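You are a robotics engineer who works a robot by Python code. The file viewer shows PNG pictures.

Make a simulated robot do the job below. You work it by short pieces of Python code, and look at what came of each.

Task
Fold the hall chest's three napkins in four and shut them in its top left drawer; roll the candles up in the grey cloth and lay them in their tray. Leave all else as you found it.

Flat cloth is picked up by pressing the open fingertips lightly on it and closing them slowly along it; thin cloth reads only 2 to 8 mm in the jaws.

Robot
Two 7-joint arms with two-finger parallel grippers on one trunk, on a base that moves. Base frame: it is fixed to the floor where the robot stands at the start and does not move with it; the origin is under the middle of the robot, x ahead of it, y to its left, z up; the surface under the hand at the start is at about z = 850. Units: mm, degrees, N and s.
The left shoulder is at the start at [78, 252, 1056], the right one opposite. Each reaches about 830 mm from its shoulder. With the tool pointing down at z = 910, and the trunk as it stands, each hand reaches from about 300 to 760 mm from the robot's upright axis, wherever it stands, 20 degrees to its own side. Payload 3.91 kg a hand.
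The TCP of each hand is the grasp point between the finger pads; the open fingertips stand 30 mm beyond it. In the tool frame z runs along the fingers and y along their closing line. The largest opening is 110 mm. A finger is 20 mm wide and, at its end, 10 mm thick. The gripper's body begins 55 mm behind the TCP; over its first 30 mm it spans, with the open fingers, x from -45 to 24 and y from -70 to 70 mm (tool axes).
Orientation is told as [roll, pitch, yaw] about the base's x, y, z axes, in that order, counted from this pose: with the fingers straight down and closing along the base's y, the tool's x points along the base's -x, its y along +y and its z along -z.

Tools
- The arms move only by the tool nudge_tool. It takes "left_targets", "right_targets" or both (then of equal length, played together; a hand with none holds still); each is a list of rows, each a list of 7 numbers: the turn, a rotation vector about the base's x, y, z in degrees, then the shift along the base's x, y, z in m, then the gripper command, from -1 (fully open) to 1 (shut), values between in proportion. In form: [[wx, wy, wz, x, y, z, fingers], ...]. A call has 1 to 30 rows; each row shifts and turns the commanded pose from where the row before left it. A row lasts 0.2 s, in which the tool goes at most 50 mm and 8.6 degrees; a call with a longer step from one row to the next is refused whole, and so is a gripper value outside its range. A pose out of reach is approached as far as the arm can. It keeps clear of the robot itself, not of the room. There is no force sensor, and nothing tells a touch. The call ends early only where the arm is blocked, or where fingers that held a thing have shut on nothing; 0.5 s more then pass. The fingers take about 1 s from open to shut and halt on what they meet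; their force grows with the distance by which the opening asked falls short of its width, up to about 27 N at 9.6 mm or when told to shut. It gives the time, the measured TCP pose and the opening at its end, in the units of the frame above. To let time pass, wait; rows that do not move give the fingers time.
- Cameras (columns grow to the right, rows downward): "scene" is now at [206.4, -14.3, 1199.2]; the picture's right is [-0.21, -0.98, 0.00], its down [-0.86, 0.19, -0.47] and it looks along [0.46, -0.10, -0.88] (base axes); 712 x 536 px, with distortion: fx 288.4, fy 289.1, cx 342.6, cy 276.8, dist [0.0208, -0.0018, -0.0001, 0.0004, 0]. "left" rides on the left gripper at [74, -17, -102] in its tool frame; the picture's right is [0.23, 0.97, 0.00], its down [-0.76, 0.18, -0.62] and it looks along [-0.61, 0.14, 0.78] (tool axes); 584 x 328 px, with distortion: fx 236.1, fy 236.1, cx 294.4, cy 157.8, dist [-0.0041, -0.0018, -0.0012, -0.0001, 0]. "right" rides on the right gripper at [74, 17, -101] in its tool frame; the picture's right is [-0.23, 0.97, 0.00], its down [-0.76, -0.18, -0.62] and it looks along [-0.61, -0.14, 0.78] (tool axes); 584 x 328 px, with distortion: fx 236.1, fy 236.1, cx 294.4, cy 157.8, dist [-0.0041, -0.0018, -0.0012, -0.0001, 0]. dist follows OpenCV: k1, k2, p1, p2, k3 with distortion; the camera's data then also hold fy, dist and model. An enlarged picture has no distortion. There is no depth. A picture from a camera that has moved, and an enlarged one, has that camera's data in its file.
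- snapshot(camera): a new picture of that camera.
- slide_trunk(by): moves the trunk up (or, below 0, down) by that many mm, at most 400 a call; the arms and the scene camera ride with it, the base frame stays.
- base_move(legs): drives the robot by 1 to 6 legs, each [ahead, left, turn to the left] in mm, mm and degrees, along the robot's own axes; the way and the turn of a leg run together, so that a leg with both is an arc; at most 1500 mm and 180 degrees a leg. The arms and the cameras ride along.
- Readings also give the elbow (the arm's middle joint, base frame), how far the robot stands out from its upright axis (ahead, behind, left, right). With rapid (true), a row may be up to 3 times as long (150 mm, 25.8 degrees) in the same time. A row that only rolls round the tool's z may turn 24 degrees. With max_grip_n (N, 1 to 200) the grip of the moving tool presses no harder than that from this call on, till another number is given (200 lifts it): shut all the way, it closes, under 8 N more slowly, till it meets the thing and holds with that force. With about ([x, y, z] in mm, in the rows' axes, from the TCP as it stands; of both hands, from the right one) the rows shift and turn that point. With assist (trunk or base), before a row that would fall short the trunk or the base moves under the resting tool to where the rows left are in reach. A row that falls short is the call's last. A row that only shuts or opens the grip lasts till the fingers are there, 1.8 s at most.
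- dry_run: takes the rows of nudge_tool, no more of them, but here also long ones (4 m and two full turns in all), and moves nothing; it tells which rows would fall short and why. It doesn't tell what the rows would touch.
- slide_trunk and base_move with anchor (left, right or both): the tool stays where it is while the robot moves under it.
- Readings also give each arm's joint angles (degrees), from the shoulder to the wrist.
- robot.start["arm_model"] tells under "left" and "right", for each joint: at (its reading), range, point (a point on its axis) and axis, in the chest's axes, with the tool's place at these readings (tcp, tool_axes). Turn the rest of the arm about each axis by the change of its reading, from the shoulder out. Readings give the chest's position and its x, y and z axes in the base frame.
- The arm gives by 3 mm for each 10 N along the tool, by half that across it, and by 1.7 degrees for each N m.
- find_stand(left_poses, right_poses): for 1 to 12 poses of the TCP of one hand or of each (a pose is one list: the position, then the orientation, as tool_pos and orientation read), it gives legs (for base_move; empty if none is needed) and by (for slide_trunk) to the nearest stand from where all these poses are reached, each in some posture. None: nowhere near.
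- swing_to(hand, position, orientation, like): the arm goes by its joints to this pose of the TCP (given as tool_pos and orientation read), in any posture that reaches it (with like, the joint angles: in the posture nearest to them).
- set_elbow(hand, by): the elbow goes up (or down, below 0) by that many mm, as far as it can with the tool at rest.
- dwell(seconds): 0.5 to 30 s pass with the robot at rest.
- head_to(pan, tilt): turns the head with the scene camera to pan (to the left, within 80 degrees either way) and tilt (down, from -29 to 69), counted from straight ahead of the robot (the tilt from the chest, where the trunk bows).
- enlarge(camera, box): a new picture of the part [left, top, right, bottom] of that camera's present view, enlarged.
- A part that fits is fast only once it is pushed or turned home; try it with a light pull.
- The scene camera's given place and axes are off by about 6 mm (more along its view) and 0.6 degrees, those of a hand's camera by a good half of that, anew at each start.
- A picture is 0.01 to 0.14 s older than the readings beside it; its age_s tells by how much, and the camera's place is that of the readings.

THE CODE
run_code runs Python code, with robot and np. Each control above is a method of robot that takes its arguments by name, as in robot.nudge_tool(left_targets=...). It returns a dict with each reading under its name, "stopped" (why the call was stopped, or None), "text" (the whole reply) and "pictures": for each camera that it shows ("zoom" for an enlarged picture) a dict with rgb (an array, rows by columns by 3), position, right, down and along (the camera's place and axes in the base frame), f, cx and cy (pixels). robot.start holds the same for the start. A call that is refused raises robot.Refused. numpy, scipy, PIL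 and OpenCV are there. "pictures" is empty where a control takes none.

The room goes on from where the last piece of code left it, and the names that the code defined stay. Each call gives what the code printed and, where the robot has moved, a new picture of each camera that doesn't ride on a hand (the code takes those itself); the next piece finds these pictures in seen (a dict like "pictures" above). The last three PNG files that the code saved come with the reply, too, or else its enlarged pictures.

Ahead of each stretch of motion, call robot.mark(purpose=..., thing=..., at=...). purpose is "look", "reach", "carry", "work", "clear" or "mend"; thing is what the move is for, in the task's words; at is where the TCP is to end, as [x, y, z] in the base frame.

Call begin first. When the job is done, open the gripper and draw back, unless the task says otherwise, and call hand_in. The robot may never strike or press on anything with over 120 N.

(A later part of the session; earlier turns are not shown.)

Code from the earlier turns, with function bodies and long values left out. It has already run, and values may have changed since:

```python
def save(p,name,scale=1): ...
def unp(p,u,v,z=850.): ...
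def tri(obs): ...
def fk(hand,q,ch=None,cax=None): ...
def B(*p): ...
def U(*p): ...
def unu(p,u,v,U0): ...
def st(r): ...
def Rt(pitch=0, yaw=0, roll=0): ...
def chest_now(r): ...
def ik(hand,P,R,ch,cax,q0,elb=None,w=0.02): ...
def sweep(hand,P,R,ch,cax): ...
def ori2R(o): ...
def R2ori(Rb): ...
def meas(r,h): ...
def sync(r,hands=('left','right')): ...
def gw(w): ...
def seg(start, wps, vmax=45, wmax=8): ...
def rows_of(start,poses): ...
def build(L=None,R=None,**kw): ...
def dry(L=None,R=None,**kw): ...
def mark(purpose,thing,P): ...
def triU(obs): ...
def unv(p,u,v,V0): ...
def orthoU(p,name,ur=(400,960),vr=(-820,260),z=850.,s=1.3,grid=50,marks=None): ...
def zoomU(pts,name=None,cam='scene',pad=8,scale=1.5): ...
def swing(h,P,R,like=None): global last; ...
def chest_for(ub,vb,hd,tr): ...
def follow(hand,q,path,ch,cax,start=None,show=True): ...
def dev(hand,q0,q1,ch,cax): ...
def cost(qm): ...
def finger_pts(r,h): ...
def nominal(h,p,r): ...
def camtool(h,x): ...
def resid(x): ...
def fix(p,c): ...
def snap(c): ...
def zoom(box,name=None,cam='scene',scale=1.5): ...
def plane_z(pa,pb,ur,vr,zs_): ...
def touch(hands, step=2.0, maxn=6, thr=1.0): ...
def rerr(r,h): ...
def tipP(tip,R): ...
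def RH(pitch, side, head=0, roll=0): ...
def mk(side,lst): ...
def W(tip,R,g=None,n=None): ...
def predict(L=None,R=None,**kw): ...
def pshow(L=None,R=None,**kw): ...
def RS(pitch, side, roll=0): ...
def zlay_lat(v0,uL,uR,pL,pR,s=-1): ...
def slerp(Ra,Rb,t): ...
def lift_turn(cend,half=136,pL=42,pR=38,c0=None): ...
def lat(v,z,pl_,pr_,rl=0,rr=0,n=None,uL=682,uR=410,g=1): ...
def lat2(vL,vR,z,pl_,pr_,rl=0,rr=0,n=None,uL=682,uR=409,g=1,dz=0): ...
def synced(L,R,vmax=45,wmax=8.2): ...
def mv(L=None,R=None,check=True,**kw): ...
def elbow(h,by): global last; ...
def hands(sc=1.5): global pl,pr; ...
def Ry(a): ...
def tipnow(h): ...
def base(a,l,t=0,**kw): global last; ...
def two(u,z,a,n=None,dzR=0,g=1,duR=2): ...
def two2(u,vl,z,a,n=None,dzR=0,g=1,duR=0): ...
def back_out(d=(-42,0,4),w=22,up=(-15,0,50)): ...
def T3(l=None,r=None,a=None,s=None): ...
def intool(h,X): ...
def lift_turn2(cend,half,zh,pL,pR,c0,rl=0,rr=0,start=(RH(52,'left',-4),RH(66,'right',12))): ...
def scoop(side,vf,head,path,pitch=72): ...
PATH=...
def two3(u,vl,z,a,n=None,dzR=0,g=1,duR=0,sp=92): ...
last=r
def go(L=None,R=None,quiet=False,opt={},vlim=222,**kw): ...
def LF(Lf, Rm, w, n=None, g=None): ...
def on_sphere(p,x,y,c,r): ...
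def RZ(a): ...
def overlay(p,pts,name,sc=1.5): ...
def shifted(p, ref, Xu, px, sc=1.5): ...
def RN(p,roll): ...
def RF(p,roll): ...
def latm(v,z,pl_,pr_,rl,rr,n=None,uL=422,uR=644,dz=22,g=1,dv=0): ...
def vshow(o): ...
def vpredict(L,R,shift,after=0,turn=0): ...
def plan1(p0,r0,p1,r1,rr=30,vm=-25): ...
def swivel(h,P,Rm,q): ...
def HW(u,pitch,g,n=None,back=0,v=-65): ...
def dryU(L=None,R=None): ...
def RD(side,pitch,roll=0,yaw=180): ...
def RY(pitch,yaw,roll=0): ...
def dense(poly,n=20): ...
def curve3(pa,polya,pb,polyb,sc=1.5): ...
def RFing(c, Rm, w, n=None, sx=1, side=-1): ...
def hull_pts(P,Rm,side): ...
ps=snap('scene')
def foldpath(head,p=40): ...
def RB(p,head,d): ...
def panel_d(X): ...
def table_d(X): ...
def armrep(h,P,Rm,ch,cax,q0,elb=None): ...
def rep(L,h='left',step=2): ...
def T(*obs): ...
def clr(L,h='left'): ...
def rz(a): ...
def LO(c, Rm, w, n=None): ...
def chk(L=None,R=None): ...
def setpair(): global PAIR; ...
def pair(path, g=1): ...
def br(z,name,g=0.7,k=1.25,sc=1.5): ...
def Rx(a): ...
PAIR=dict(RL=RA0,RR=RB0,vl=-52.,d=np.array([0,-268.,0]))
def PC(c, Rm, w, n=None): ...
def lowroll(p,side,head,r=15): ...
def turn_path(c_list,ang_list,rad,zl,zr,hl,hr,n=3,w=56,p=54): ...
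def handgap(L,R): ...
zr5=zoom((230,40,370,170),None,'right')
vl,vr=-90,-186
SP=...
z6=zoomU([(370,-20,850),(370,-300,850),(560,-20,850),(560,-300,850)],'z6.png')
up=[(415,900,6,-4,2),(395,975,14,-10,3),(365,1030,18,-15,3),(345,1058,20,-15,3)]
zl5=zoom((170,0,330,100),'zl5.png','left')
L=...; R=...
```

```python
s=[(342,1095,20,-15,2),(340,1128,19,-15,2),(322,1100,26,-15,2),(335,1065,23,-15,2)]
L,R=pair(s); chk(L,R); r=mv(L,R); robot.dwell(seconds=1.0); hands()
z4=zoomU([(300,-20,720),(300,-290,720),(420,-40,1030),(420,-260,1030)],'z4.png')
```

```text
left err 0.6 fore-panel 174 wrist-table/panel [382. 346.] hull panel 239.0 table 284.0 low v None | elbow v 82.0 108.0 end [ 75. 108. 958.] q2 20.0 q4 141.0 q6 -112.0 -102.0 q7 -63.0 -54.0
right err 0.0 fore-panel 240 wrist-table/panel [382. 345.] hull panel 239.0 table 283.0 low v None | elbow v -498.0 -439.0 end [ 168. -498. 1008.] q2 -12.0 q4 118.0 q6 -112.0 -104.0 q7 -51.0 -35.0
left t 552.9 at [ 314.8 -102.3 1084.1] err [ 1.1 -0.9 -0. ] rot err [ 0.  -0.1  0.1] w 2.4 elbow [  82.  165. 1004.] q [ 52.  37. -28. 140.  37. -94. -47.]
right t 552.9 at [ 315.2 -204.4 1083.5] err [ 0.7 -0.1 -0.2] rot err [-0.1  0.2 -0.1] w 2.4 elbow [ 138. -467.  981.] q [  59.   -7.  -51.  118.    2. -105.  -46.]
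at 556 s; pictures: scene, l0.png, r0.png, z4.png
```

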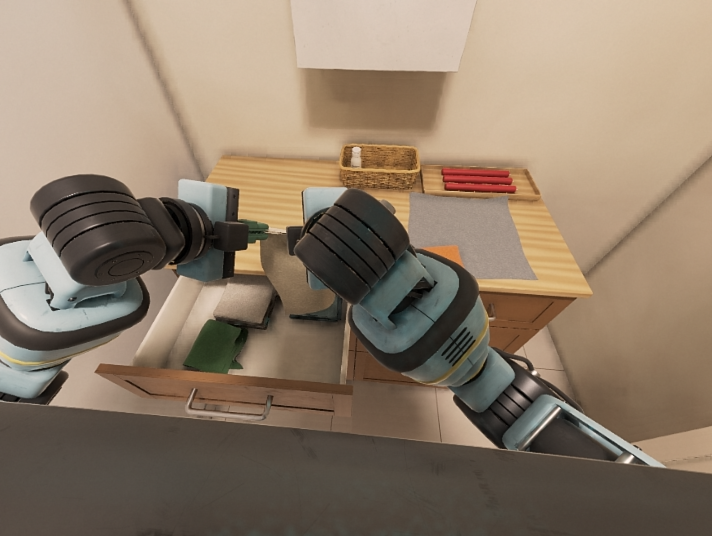

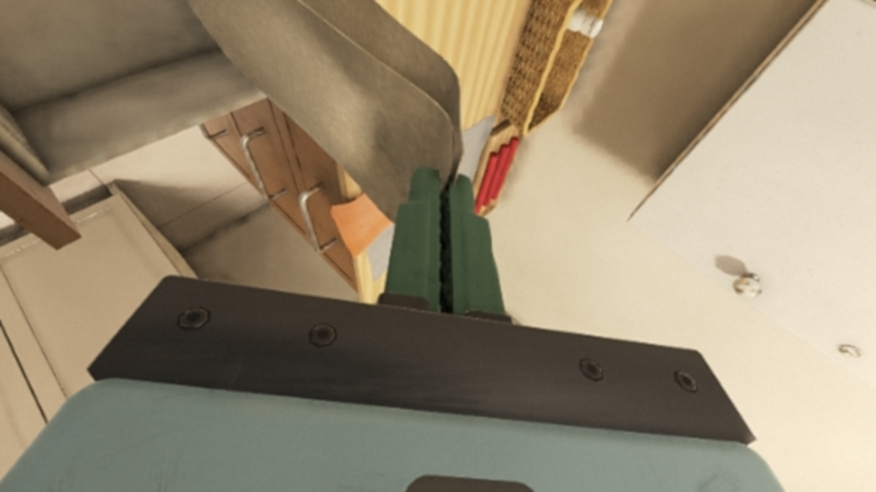

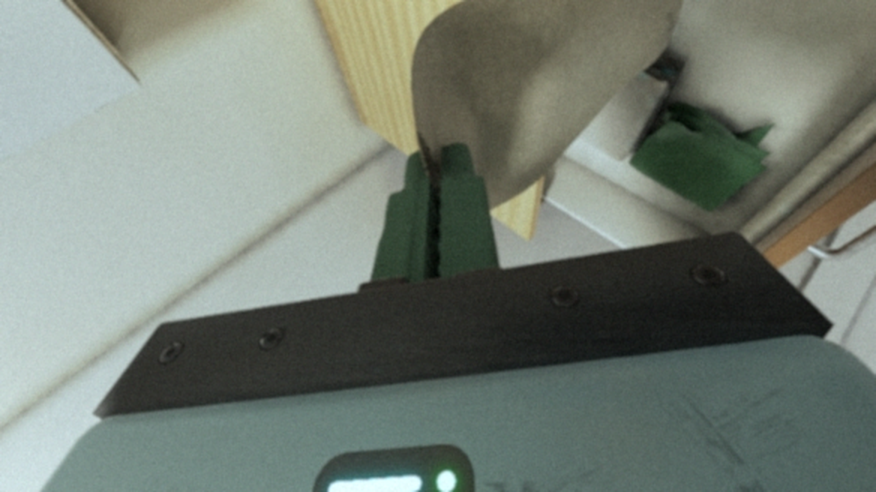

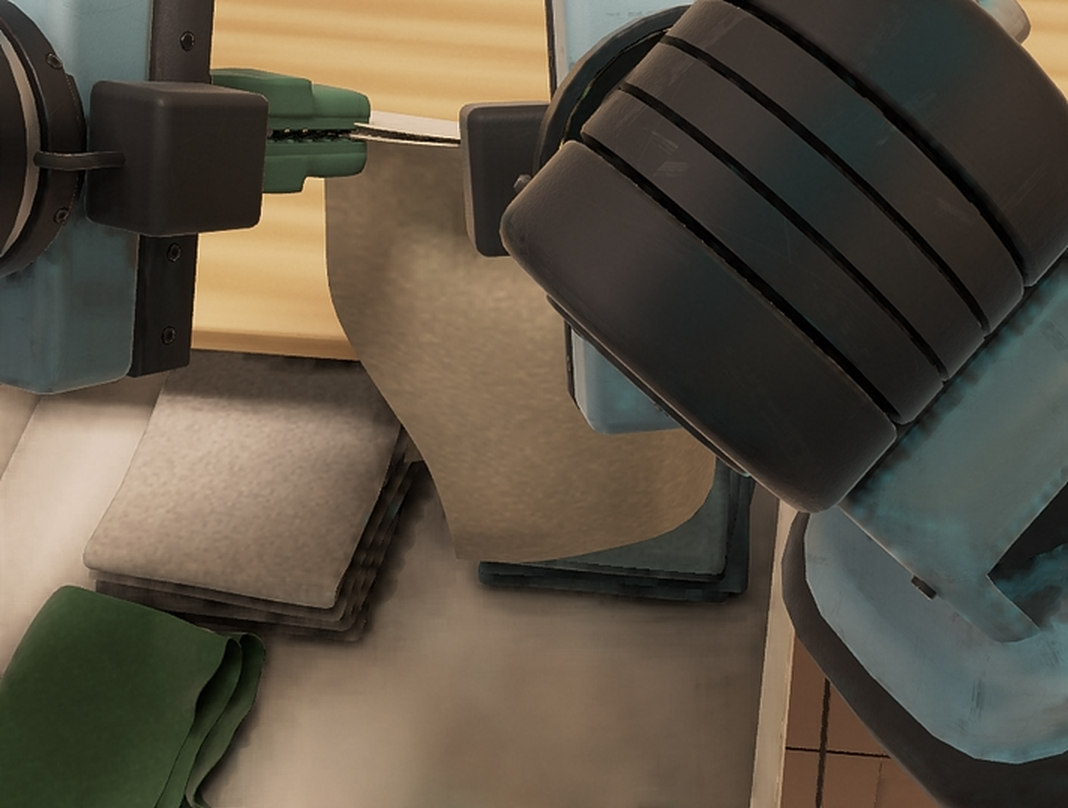

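```python
for x,y in [(455,557),(403,461)]: print(U(unp(z4,x/1.5,y/1.5,772)).round())
s=[(400,1015,20,-15,2),(455,955,14,-15,3),(520,935,10,-15,3)]
L,R=pair(s); chk(L,R); r=mv(L,R); robot.dwell(seconds=0.5); hands()
z4=zoomU([(350,-30,800),(350,-290,800),(560,-60,950),(560,-270,950)],'z4.png')
```

```text
[365. -97. 772.]
[417. -60. 772.]
left err 0.0 fore-panel 163 wrist-table/panel [168. 248.] hull panel 174.0 table 60.0 low v None | elbow v 119.0 165.0 end [ 83. 119. 970.] q2 28.0 q4 134.0 q6 -86.0 -47.0 q7 -63.0 -50.0
right err 0.0 fore-panel 211 wrist-table/panel [167. 248.] hull panel 175.0 table 60.0 low v None | elbow v -506.0 -482.0 end [ 143. -494.  981.] q2 -4.0 q4 113.0 q6 -97.0 -54.0 q7 -47.0 -44.0
left t 558.5 at [ 496.3 -102.5  949.5] err [ 1.4 -1.1  0.7] rot err [0.1 0.3 0.2] w 2.4 elbow [ 85. 116. 970.] q [ 49.  28. -36.  98.  20. -48. -64.]
right t 558.5 at [ 496.5 -204.9  947.8] err [ 0.6 -0.6 -0.9] rot err [ 0.1  0.  -0.1] w 2.4 elbow [ 143. -494.  981.] q [ 60.  -2. -52.  77.  -6. -54. -44.]
at 560 s; pictures: scene, l0.png, r0.png, z4.png
```

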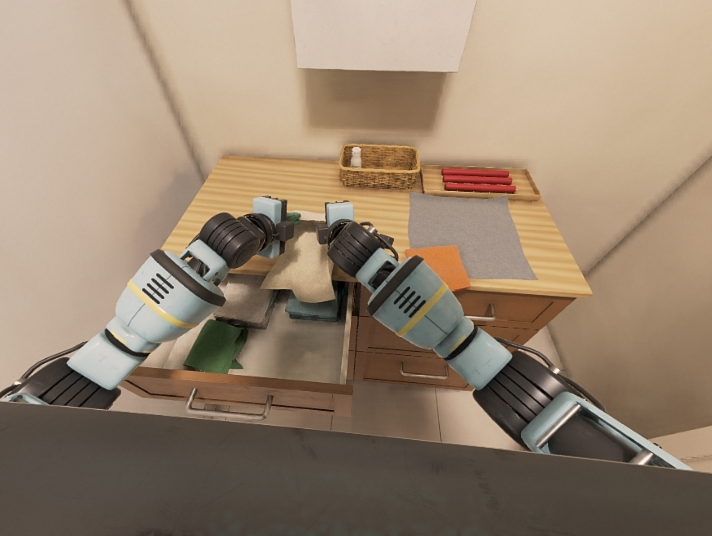

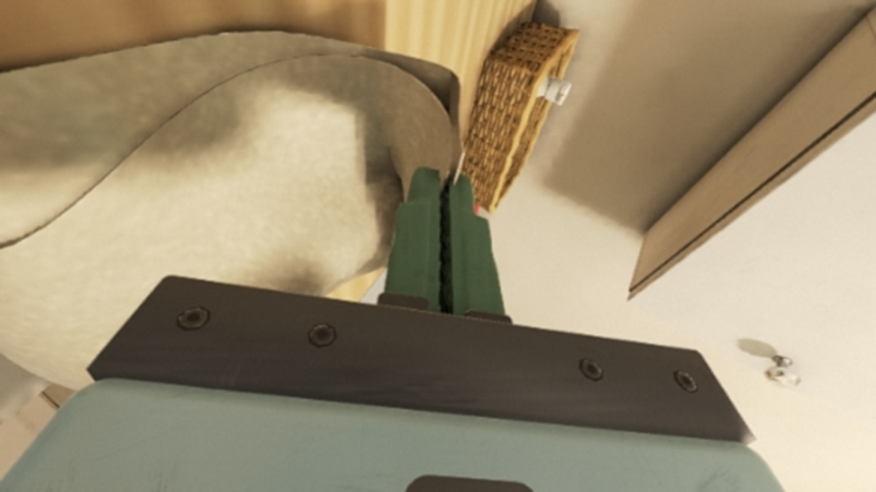

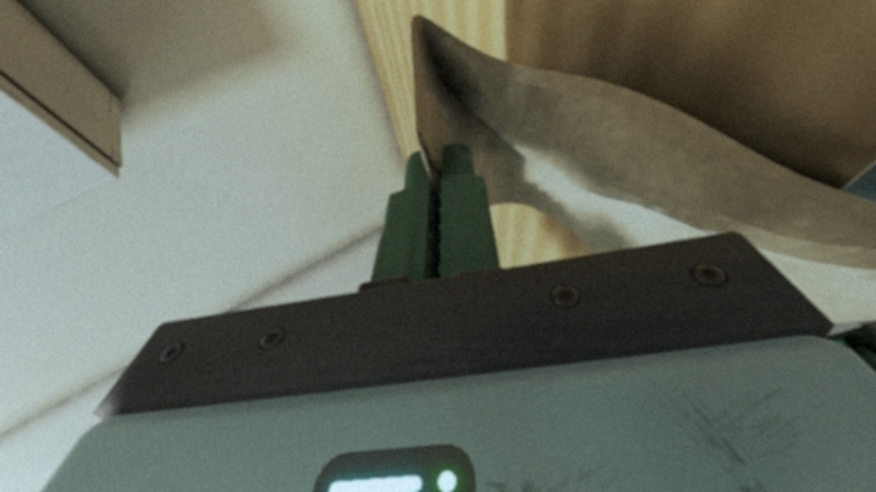

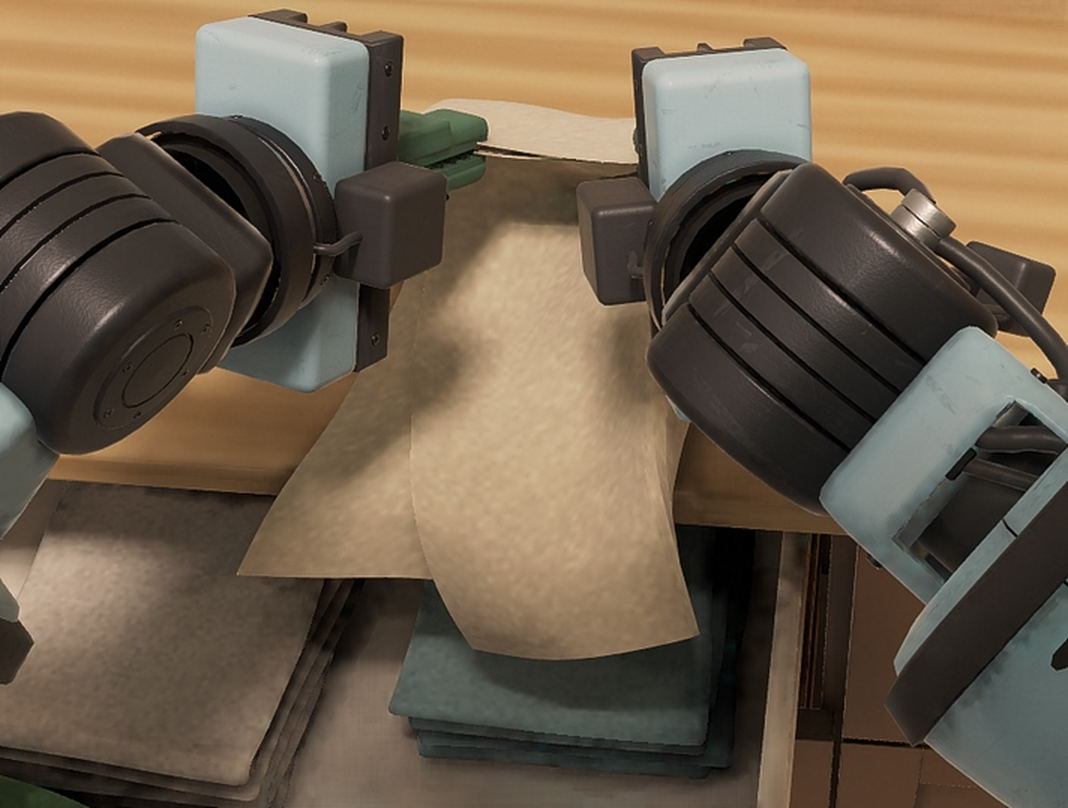

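```python
ch,cax=chest_now(last)
def posture(h,path,elbz,dch=(0,0,0)):
    q=np.array(last[h+'_joint angles'],float); out=[]
    for p in path:
        L,R=pair([p]); w=(L if h=='left' else R)[0]
        q,e,pts=ik(h,w[0],w[1],ch+np.array(dch),cax,q,np.array([150,300 if h=='left' else -800,elbz]),w=0.3)
        out.append((p[:3],round(e,1),pts[3].round().tolist(),q.round().astype(int).tolist()))
    for o in out: print('  ',h,o)
path=[(520,935,10,-15),(420,980,35,-15),(365,1000,55,-15),(430,960,60,-15),(500,925,55,-15),(560,930,42,-15),(600,940,25,-15)]
for z in (1080,1180):
    print(z); posture('left',path,z); posture('right',path,z)
```

```text
1080
   left ((520, 935, 10), np.float64(0.1), [138.0, 184.0, 1097.0], [80, 44, -83, 98, 12, -38, -19])
   left ((420, 980, 35), np.float64(0.1), [122.0, 207.0, 1111.0], [79, 49, -67, 115, 51, -66, -37])
   left ((365, 1000, 55), np.float64(0.1), [135.0, 198.0, 1119.0], [81, 46, -59, 113, 73, -84, -38])
   left ((430, 960, 60), np.float64(0.2), [166.0, 163.0, 1123.0], [85, 39, -67, 92, 77, -80, -49])
   left ((500, 925, 55), np.float64(0.2), [187.0, 129.0, 1122.0], [87, 32, -72, 75, 75, -70, -59])
   left ((560, 930, 42), np.float64(0.3), [194.0, 115.0, 1121.0], [88, 30, -73, 69, 69, -57, -63])
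   left ((600, 940, 25), np.float64(0.2), [189.0, 120.0, 1112.0], [86, 30, -75, 70, 55, -41, -57])
   right ((520, 935, 10), np.float64(0.3), [209.0, -539.0, 1073.0], [82, 7, -86, 77, 6, -54, -12])
   right ((420, 980, 35), np.float64(0.3), [222.0, -557.0, 1109.0], [88, 10, -78, 95, 39, -76, -19])
   right ((365, 1000, 55), np.float64(0.3), [230.0, -552.0, 1134.0], [92, 9, -74, 94, 63, -84, -18])
   right ((430, 960, 60), np.float64(0.4), [231.0, -523.0, 1134.0], [92, 4, -75, 71, 69, -77, -33])
   right ((500, 925, 55), np.float64(0.6), [227.0, -483.0, 1134.0], [92, -3, -77, 50, 68, -67, -47])
   right ((560, 930, 42), np.float64(0.7), [224.0, -461.0, 1136.0], [92, -7, -77, 40, 60, -55, -51])
   right ((600, 940, 25), np.float64(0.6), [221.0, -466.0, 1121.0], [90, -6, -79, 42, 42, -42, -43])
1180
   left ((520, 935, 10), np.float64(0.1), [161.0, 181.0, 1152.0], [95, 43, -104, 98, 6, -36, 2])
   left ((420, 980, 35), np.float64(0.1), [135.0, 216.0, 1181.0], [99, 51, -92, 115, 55, -55, -28])
   left ((365, 1000, 55), np.float64(0.1), [138.0, 213.0, 1187.0], [100, 50, -83, 113, 80, -71, -35])
   left ((430, 960, 60), np.float64(0.1), [172.0, 173.0, 1182.0], [100, 41, -88, 92, 87, -68, -47])
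   left ((500, 925, 55), np.float64(0.2), [195.0, 136.0, 1170.0], [99, 34, -91, 75, 87, -59, -57])
   left ((560, 930, 42), np.float64(0.2), [202.0, 120.0, 1165.0], [98, 31, -92, 69, 80, -48, -59])
   left ((600, 940, 25), np.float64(0.2), [199.0, 123.0, 1156.0], [96, 31, -95, 70, 61, -32, -48])
   right ((520, 935, 10), np.float64(0.3), [225.0, -537.0, 1115.0], [91, 7, -98, 77, 10, -52, -1])
   right ((420, 980, 35), np.float64(0.3), [235.0, -563.0, 1163.0], [98, 11, -91, 95, 46, -68, -10])
   right ((365, 1000, 55), np.float64(0.3), [238.0, -561.0, 1188.0], [102, 11, -86, 94, 72, -74, -14])
   right ((430, 960, 60), np.float64(0.4), [238.0, -529.0, 1176.0], [101, 5, -89, 71, 80, -68, -31])
   right ((500, 925, 55), np.float64(0.6), [234.0, -486.0, 1162.0], [98, -2, -91, 50, 81, -61, -45])
   right ((560, 930, 42), np.float64(0.7), [229.0, -463.0, 1158.0], [97, -6, -91, 40, 73, -50, -49])
   right ((600, 940, 25), np.float64(0.6), [227.0, -467.0, 1144.0], [95, -5, -93, 42, 52, -38, -37])
at 560 s; pictures: none, as the robot has not moved
```

```python
import inspect
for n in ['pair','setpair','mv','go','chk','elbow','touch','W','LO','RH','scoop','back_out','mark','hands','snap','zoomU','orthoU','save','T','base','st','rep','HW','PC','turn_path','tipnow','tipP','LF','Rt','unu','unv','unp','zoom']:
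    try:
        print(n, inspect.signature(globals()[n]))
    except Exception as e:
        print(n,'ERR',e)
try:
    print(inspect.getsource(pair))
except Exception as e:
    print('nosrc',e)
print(PAIR)
st()
```

```text
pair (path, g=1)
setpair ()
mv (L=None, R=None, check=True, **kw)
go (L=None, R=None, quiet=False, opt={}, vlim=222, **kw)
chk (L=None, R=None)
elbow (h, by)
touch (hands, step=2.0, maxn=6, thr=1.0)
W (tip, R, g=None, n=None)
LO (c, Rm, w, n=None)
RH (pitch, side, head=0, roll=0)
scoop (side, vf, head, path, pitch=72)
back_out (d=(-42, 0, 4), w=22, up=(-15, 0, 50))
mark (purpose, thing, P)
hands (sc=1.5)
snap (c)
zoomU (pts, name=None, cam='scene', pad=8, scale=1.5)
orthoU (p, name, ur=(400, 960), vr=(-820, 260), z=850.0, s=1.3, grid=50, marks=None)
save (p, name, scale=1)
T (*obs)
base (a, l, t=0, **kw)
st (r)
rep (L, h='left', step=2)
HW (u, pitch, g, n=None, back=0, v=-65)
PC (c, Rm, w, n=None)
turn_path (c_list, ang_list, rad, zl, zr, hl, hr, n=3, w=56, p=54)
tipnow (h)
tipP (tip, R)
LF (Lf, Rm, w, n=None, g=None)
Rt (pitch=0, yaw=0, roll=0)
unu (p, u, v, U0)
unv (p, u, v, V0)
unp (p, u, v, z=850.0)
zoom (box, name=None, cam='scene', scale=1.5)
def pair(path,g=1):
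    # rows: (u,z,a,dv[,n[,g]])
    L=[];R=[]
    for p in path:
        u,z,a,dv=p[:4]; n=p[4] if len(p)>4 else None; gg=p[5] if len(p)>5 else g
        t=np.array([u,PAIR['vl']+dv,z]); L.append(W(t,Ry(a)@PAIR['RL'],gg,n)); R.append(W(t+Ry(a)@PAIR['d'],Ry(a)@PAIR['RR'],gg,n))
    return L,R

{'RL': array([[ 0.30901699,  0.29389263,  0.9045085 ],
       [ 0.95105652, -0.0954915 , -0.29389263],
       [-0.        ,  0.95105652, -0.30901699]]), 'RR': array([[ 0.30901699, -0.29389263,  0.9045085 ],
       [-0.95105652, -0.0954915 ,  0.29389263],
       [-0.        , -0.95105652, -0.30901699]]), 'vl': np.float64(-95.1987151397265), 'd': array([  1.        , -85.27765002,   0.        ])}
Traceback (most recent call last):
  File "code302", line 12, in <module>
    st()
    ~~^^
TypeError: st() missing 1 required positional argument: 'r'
at 560 s; pictures: none, as the robot has not moved
```

```python
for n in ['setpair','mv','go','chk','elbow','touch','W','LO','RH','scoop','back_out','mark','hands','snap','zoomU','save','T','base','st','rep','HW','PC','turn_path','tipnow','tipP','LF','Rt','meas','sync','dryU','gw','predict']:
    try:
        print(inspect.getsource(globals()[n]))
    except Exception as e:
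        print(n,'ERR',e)
print(PATH)
pl,pr=hands()
ps=snap('scene'); save(ps,'sc.png',1.5)
```

```text
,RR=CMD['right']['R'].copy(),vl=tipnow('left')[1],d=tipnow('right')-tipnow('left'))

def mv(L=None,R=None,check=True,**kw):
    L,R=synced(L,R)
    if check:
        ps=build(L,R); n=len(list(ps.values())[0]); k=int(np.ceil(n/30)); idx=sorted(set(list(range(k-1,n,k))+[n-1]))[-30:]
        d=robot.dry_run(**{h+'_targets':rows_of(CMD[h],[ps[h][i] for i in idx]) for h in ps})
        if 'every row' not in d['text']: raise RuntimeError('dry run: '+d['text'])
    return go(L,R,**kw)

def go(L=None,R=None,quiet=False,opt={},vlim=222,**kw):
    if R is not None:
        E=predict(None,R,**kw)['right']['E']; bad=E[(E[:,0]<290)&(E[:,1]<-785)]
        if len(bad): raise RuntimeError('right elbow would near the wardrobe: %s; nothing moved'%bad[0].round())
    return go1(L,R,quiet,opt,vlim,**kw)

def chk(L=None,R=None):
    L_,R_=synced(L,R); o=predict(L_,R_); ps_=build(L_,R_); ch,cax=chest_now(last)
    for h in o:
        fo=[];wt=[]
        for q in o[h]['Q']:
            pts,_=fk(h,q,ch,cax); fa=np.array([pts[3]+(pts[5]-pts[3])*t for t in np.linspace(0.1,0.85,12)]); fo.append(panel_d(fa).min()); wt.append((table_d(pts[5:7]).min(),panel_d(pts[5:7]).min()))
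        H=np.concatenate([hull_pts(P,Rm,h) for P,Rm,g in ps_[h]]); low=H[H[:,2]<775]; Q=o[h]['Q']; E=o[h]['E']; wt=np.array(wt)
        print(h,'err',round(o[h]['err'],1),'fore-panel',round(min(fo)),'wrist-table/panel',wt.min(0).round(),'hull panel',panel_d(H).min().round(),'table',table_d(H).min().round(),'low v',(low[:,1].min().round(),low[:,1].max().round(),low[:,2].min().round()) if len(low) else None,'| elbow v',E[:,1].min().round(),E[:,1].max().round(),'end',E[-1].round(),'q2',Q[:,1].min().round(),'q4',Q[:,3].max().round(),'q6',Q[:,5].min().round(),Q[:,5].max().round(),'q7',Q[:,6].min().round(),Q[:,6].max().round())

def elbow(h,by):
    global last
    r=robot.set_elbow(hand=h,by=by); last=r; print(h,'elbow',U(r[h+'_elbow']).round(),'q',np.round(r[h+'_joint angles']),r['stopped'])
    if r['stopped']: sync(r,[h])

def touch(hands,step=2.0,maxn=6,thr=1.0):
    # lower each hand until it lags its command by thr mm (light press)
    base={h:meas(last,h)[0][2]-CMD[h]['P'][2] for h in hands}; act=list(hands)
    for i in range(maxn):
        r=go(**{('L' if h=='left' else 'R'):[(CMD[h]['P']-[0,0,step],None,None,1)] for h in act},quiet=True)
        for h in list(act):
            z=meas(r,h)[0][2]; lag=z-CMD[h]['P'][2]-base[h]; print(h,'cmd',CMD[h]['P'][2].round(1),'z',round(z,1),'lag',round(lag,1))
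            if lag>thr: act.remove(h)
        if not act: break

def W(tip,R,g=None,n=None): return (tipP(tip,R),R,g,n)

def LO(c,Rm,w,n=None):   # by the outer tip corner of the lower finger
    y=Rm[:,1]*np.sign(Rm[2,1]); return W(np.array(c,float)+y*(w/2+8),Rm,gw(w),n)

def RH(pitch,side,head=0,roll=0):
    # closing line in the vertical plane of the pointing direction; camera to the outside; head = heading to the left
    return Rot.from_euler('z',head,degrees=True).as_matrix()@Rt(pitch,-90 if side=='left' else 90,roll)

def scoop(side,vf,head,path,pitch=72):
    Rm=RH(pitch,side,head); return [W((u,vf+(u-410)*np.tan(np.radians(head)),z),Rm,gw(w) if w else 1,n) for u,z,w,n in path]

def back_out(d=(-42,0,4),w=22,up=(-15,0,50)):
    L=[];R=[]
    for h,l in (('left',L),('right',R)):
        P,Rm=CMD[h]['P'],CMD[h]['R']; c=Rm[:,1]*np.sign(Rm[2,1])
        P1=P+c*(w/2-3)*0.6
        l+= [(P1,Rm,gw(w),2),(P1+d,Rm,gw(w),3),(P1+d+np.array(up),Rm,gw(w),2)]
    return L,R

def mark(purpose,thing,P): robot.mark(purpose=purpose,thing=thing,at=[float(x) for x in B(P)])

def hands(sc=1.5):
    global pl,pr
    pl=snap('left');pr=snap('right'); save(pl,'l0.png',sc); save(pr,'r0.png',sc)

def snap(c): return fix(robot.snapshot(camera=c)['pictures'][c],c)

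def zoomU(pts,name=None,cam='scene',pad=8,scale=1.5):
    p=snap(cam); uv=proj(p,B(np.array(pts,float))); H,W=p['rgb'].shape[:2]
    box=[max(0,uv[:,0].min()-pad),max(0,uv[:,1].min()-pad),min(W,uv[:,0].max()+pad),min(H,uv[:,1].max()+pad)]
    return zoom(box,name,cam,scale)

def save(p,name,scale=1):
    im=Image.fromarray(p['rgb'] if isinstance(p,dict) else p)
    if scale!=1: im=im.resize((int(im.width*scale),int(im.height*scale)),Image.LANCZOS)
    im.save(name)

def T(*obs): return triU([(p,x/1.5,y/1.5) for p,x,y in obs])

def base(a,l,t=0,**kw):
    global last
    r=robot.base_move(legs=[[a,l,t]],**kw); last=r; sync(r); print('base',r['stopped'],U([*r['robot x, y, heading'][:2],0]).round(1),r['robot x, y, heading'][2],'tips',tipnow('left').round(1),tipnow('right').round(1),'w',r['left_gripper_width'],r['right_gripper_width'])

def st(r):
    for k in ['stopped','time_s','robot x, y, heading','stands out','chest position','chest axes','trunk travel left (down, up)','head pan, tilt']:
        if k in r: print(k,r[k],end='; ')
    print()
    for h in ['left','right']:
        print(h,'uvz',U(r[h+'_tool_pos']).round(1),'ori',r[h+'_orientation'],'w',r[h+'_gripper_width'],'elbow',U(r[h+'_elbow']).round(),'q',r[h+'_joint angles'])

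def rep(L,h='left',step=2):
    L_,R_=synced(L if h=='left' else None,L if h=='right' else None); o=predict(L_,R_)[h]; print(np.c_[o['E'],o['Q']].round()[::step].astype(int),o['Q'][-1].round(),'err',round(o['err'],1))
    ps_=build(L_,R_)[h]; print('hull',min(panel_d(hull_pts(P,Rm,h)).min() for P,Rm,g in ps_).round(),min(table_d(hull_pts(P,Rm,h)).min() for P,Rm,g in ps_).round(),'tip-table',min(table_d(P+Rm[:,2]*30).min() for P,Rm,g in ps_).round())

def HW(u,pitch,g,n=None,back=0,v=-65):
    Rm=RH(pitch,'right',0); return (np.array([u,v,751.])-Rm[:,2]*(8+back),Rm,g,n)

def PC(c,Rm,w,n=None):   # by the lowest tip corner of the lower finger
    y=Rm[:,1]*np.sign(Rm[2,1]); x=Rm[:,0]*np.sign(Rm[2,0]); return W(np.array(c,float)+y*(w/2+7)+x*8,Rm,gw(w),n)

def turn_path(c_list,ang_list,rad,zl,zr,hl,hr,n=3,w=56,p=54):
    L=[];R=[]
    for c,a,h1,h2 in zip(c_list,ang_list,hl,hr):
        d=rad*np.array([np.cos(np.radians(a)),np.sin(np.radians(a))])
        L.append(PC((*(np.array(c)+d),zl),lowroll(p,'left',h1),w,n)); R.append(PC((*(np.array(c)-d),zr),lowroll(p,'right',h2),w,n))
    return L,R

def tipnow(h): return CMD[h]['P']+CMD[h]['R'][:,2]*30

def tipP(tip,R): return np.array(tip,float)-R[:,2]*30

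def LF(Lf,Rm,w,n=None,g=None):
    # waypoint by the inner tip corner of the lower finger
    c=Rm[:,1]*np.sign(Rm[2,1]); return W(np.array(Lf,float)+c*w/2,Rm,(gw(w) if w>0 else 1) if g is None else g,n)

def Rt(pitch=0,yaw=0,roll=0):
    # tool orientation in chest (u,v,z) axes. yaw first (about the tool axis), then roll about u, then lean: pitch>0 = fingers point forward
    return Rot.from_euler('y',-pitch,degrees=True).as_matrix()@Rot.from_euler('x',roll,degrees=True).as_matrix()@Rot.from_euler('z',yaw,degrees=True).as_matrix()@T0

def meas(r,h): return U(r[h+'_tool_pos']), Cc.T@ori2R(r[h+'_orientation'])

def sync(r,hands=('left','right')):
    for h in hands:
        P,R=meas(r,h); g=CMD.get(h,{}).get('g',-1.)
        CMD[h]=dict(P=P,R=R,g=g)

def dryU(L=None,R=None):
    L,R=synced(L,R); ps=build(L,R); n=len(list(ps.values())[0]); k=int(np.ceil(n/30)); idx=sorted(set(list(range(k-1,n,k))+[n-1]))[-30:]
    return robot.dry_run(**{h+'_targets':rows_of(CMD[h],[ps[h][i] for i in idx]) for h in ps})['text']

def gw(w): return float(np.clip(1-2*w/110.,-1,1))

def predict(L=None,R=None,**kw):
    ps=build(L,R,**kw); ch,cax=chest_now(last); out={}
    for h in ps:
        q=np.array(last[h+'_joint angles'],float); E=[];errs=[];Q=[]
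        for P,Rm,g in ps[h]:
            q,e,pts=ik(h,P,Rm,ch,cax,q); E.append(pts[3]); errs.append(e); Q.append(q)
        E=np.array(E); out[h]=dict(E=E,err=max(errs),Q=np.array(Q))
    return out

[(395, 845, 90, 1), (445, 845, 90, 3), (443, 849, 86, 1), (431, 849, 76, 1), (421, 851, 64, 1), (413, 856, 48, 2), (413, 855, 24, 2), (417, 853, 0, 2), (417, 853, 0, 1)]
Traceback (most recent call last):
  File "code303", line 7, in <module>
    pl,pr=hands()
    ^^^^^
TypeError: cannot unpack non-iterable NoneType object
at 560 s; pictures: l0.png, r0.png
```

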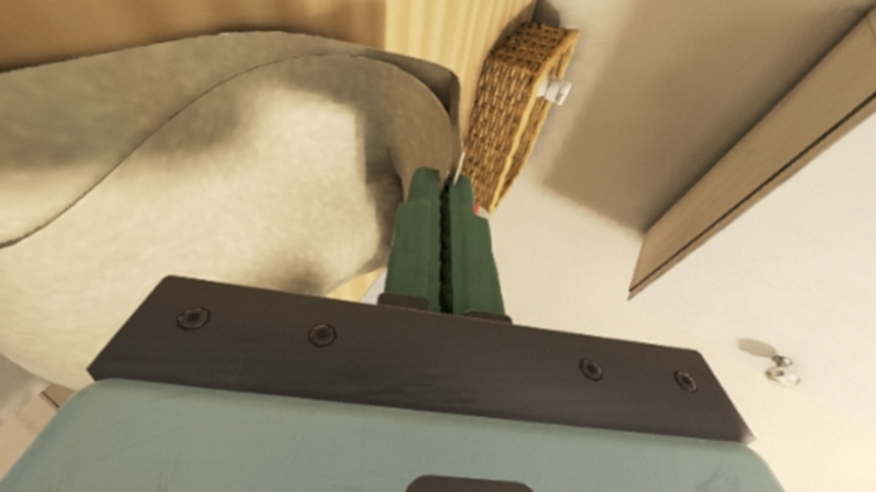

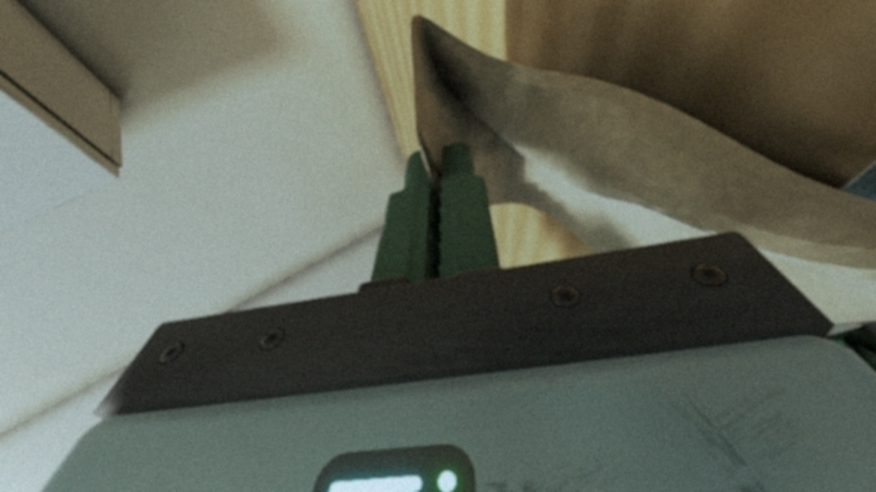

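```python
ps=snap('scene'); save(ps,'sc.png',1.5)
st(last)
print(tipnow('left'),tipnow('right'))
z=zoomU([(300,100,850),(650,-350,850),(300,-350,850),(650,100,850)],'z1.png')
```

```text
stopped None; time_s 558.5; robot x, y, heading [-153.6, -265.5, -5.3]; stands out [660.0, 280.0, 470.0, 320.0]; chest position [-138.4, -265.3, 1220.6]; chest axes [[0.9511, -0.0862, -0.2967], [0.0902, 0.9959, 0.0], [0.2955, -0.0268, 0.955]]; trunk travel left (down, up) [-469.0, 45.0]; head pan, tilt [5.0, 51.9]; 
left uvz [ 496.3 -102.5  949.5] ori [62.2, -3.1, -112.8] w 2.4 elbow [ 85. 116. 970.] q [48.9, 28.0, -35.8, 97.6, 20.1, -47.7, -63.5]
right uvz [ 496.5 -204.9  947.8] ori [-62.5, -3.2, 102.3] w 2.4 elbow [ 143. -494.  981.] q [59.5, -1.8, -51.9, 77.0, -5.9, -53.6, -44.2]
[ 520.         -110.19871514  935.        ] [ 520.98480775 -195.47636516  934.82635182]
at 560 s; pictures: sc.png, z1.png
```

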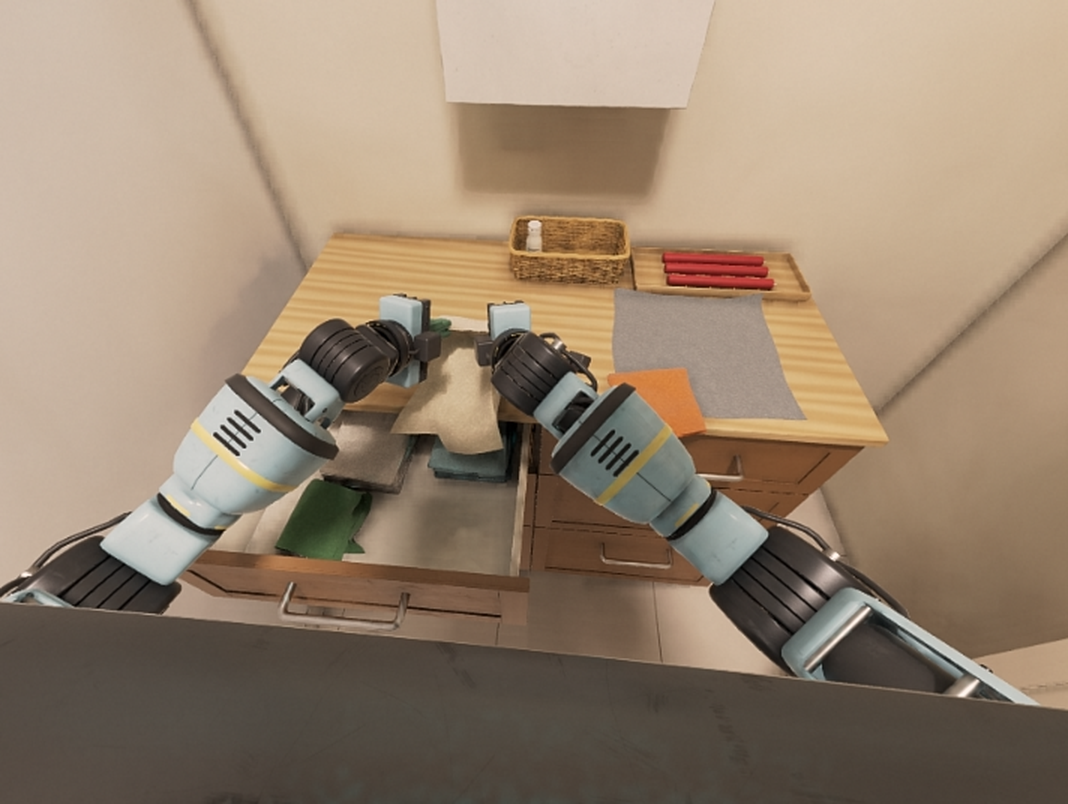

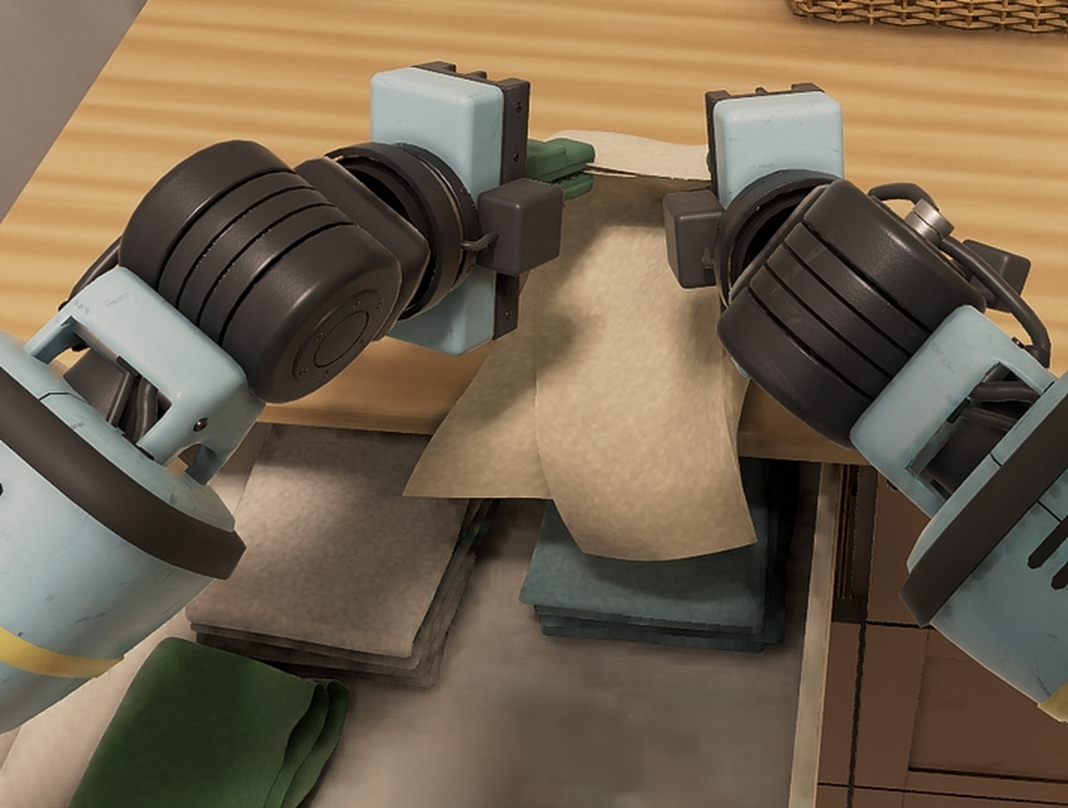

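```python
mark('mend','beige napkin',(365,-150,1000))
elbow('left',120); elbow('right',110)
L,R=pair([(420,980,35,-15),(365,1005,55,-15)])
chk(L,R)
```

```text
left elbow [ 137.  183. 1089.] q [ 78.  43. -80.  98.  13. -38. -21.] None
right elbow [ 216. -539. 1089.] q [ 85.   7. -91.  77.   7. -53.  -7.] None
left err 0.0 fore-panel 263 wrist-table/panel [197. 269.] hull panel 199.0 table 87.0 low v None | elbow v 195.0 215.0 end [ 139.  212. 1179.] q2 46.0 q4 115.0 q6 -73.0 -44.0 q7 -35.0 -25.0
right err 0.0 fore-panel 271 wrist-table/panel [196. 270.] hull panel 200.0 table 86.0 low v None | elbow v -561.0 -549.0 end [ 233. -554. 1147.] q2 9.0 q4 95.0 q6 -83.0 -58.0 q7 -17.0 -11.0
at 563 s; pictures: scene
```

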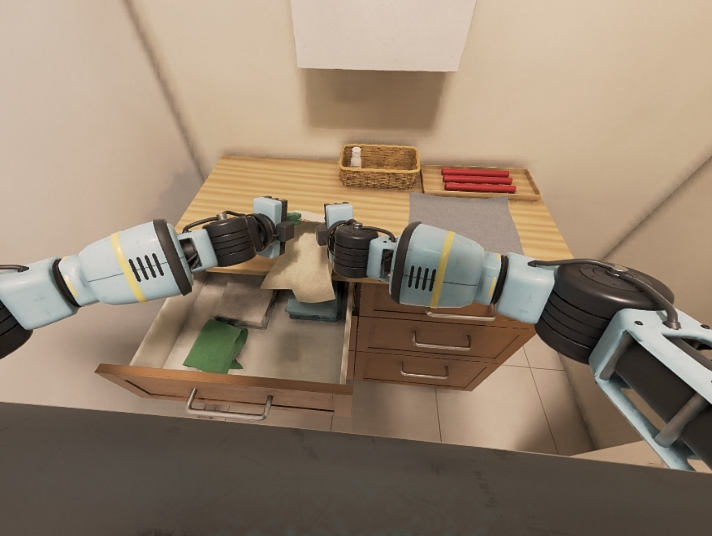

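```python
L,R=pair([(420,985,35,-15,5),(360,1012,58,-15,5)])
chk(L,R); print(handgap(L,R))
r=mv(L,R)
z=zoomU([(280,0,1000),(450,-300,1000),(280,-300,700),(450,0,700)],'z1.png')
hands()
```

```text
left err 0.0 fore-panel 259 wrist-table/panel [192. 268.] hull panel 200.0 table 82.0 low v None | elbow v 193.0 215.0 end [ 142.  210. 1184.] q2 46.0 q4 115.0 q6 -75.0 -43.0 q7 -36.0 -24.0
right err 0.0 fore-panel 268 wrist-table/panel [191. 268.] hull panel 201.0 table 81.0 low v None | elbow v -561.0 -547.0 end [ 234. -551. 1151.] q2 8.0 q4 95.0 q6 -84.0 -57.0 q7 -18.0 -10.0
[36. 36. 36. 36. 36. 36. 36. 36. 36. 36.]
left t 565.7 at [ 354.3 -101.9 1040.6] err [ 0.8 -0.5  0.7] rot err [ 0.1  0.2 -0.2] w 2.4 elbow [ 142.  209. 1192.] q [101.  49. -81. 112.  84. -74. -36.]
right t 565.7 at [ 354.6 -203.6 1038.9] err [ 0.6  0.7 -0.2] rot err [0. 0. 0.] w 2.8 elbow [ 233. -550. 1148.] q [ 94.   9. -74.  92.  68. -85. -18.]
at 568 s; pictures: scene, z1.png, l0.png, r0.png
```

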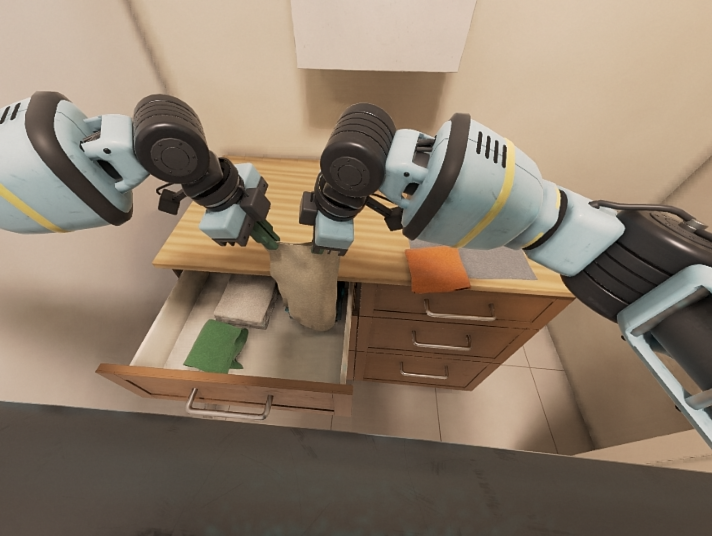

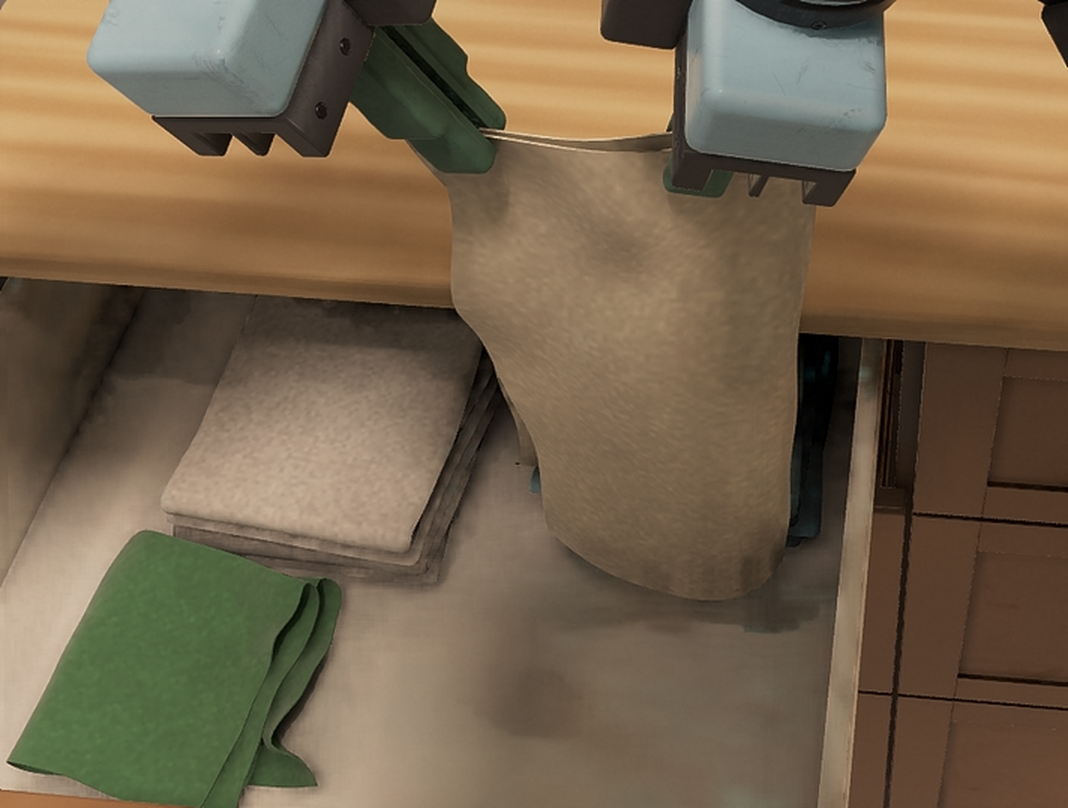

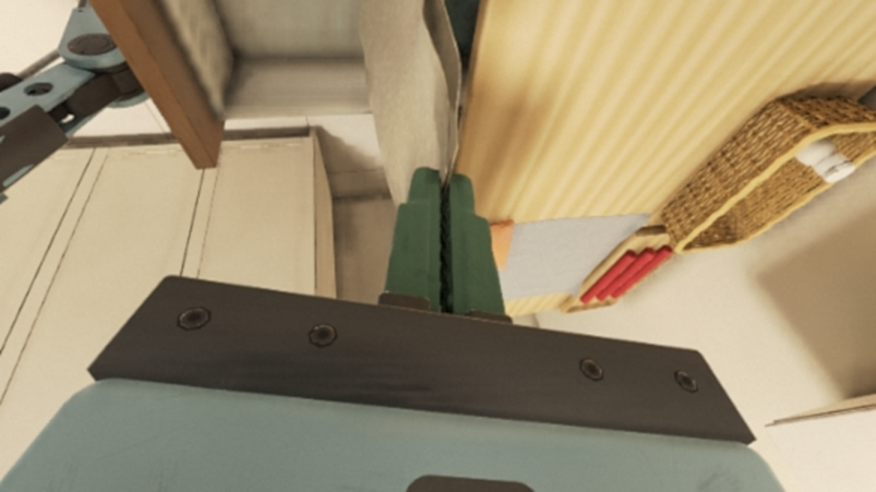

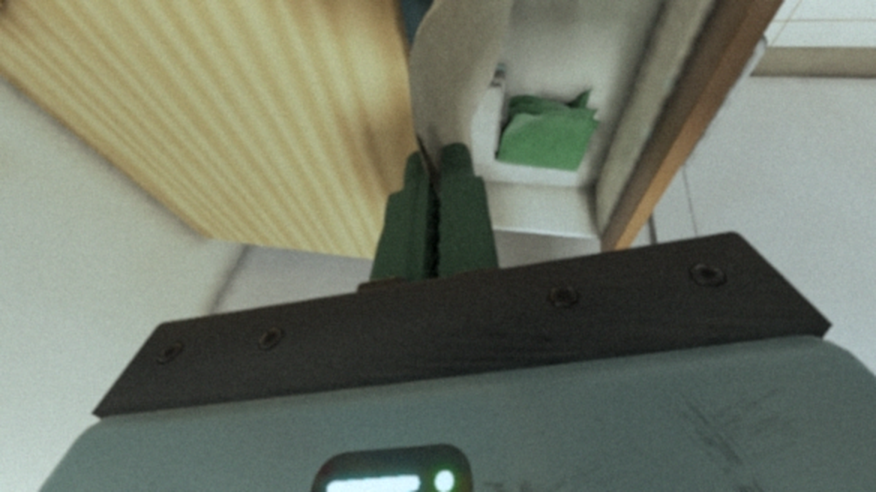

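```python
for px in [(545,530),(518,463),(780,560),(720,600),(455,290)]:
    print(px,[np.round(unp(z,px[0]/1.5,px[1]/1.5,zz)) for zz in (725,745,870)])
zl=zoom([200,0,380,130],'zl.png','left'); zr=zoom([230,0,420,130],'zr.png','right')
z2=zoomU([(330,-60,760),(430,-260,760),(330,-260,700),(430,-60,700)],'z2.png')
```

```text
(545, 530) [array([ 366., -129.,  725.]), array([ 355., -133.,  745.]), array([ 283., -160.,  870.])]
(518, 463) [array([ 406., -111.,  725.]), array([ 393., -115.,  745.]), array([ 314., -146.,  870.])]
(780, 560) [array([ 349., -248.,  725.]), array([ 338., -248.,  745.]), array([ 270., -253.,  870.])]
(720, 600) [array([ 327., -219.,  725.]), array([ 317., -220.,  745.]), array([ 253., -230.,  870.])]
(455, 290) [array([522., -60., 725.]), array([506., -67., 745.]), array([ 405., -107.,  870.])]
at 568 s; pictures: zl.png, zr.png, z2.png
```

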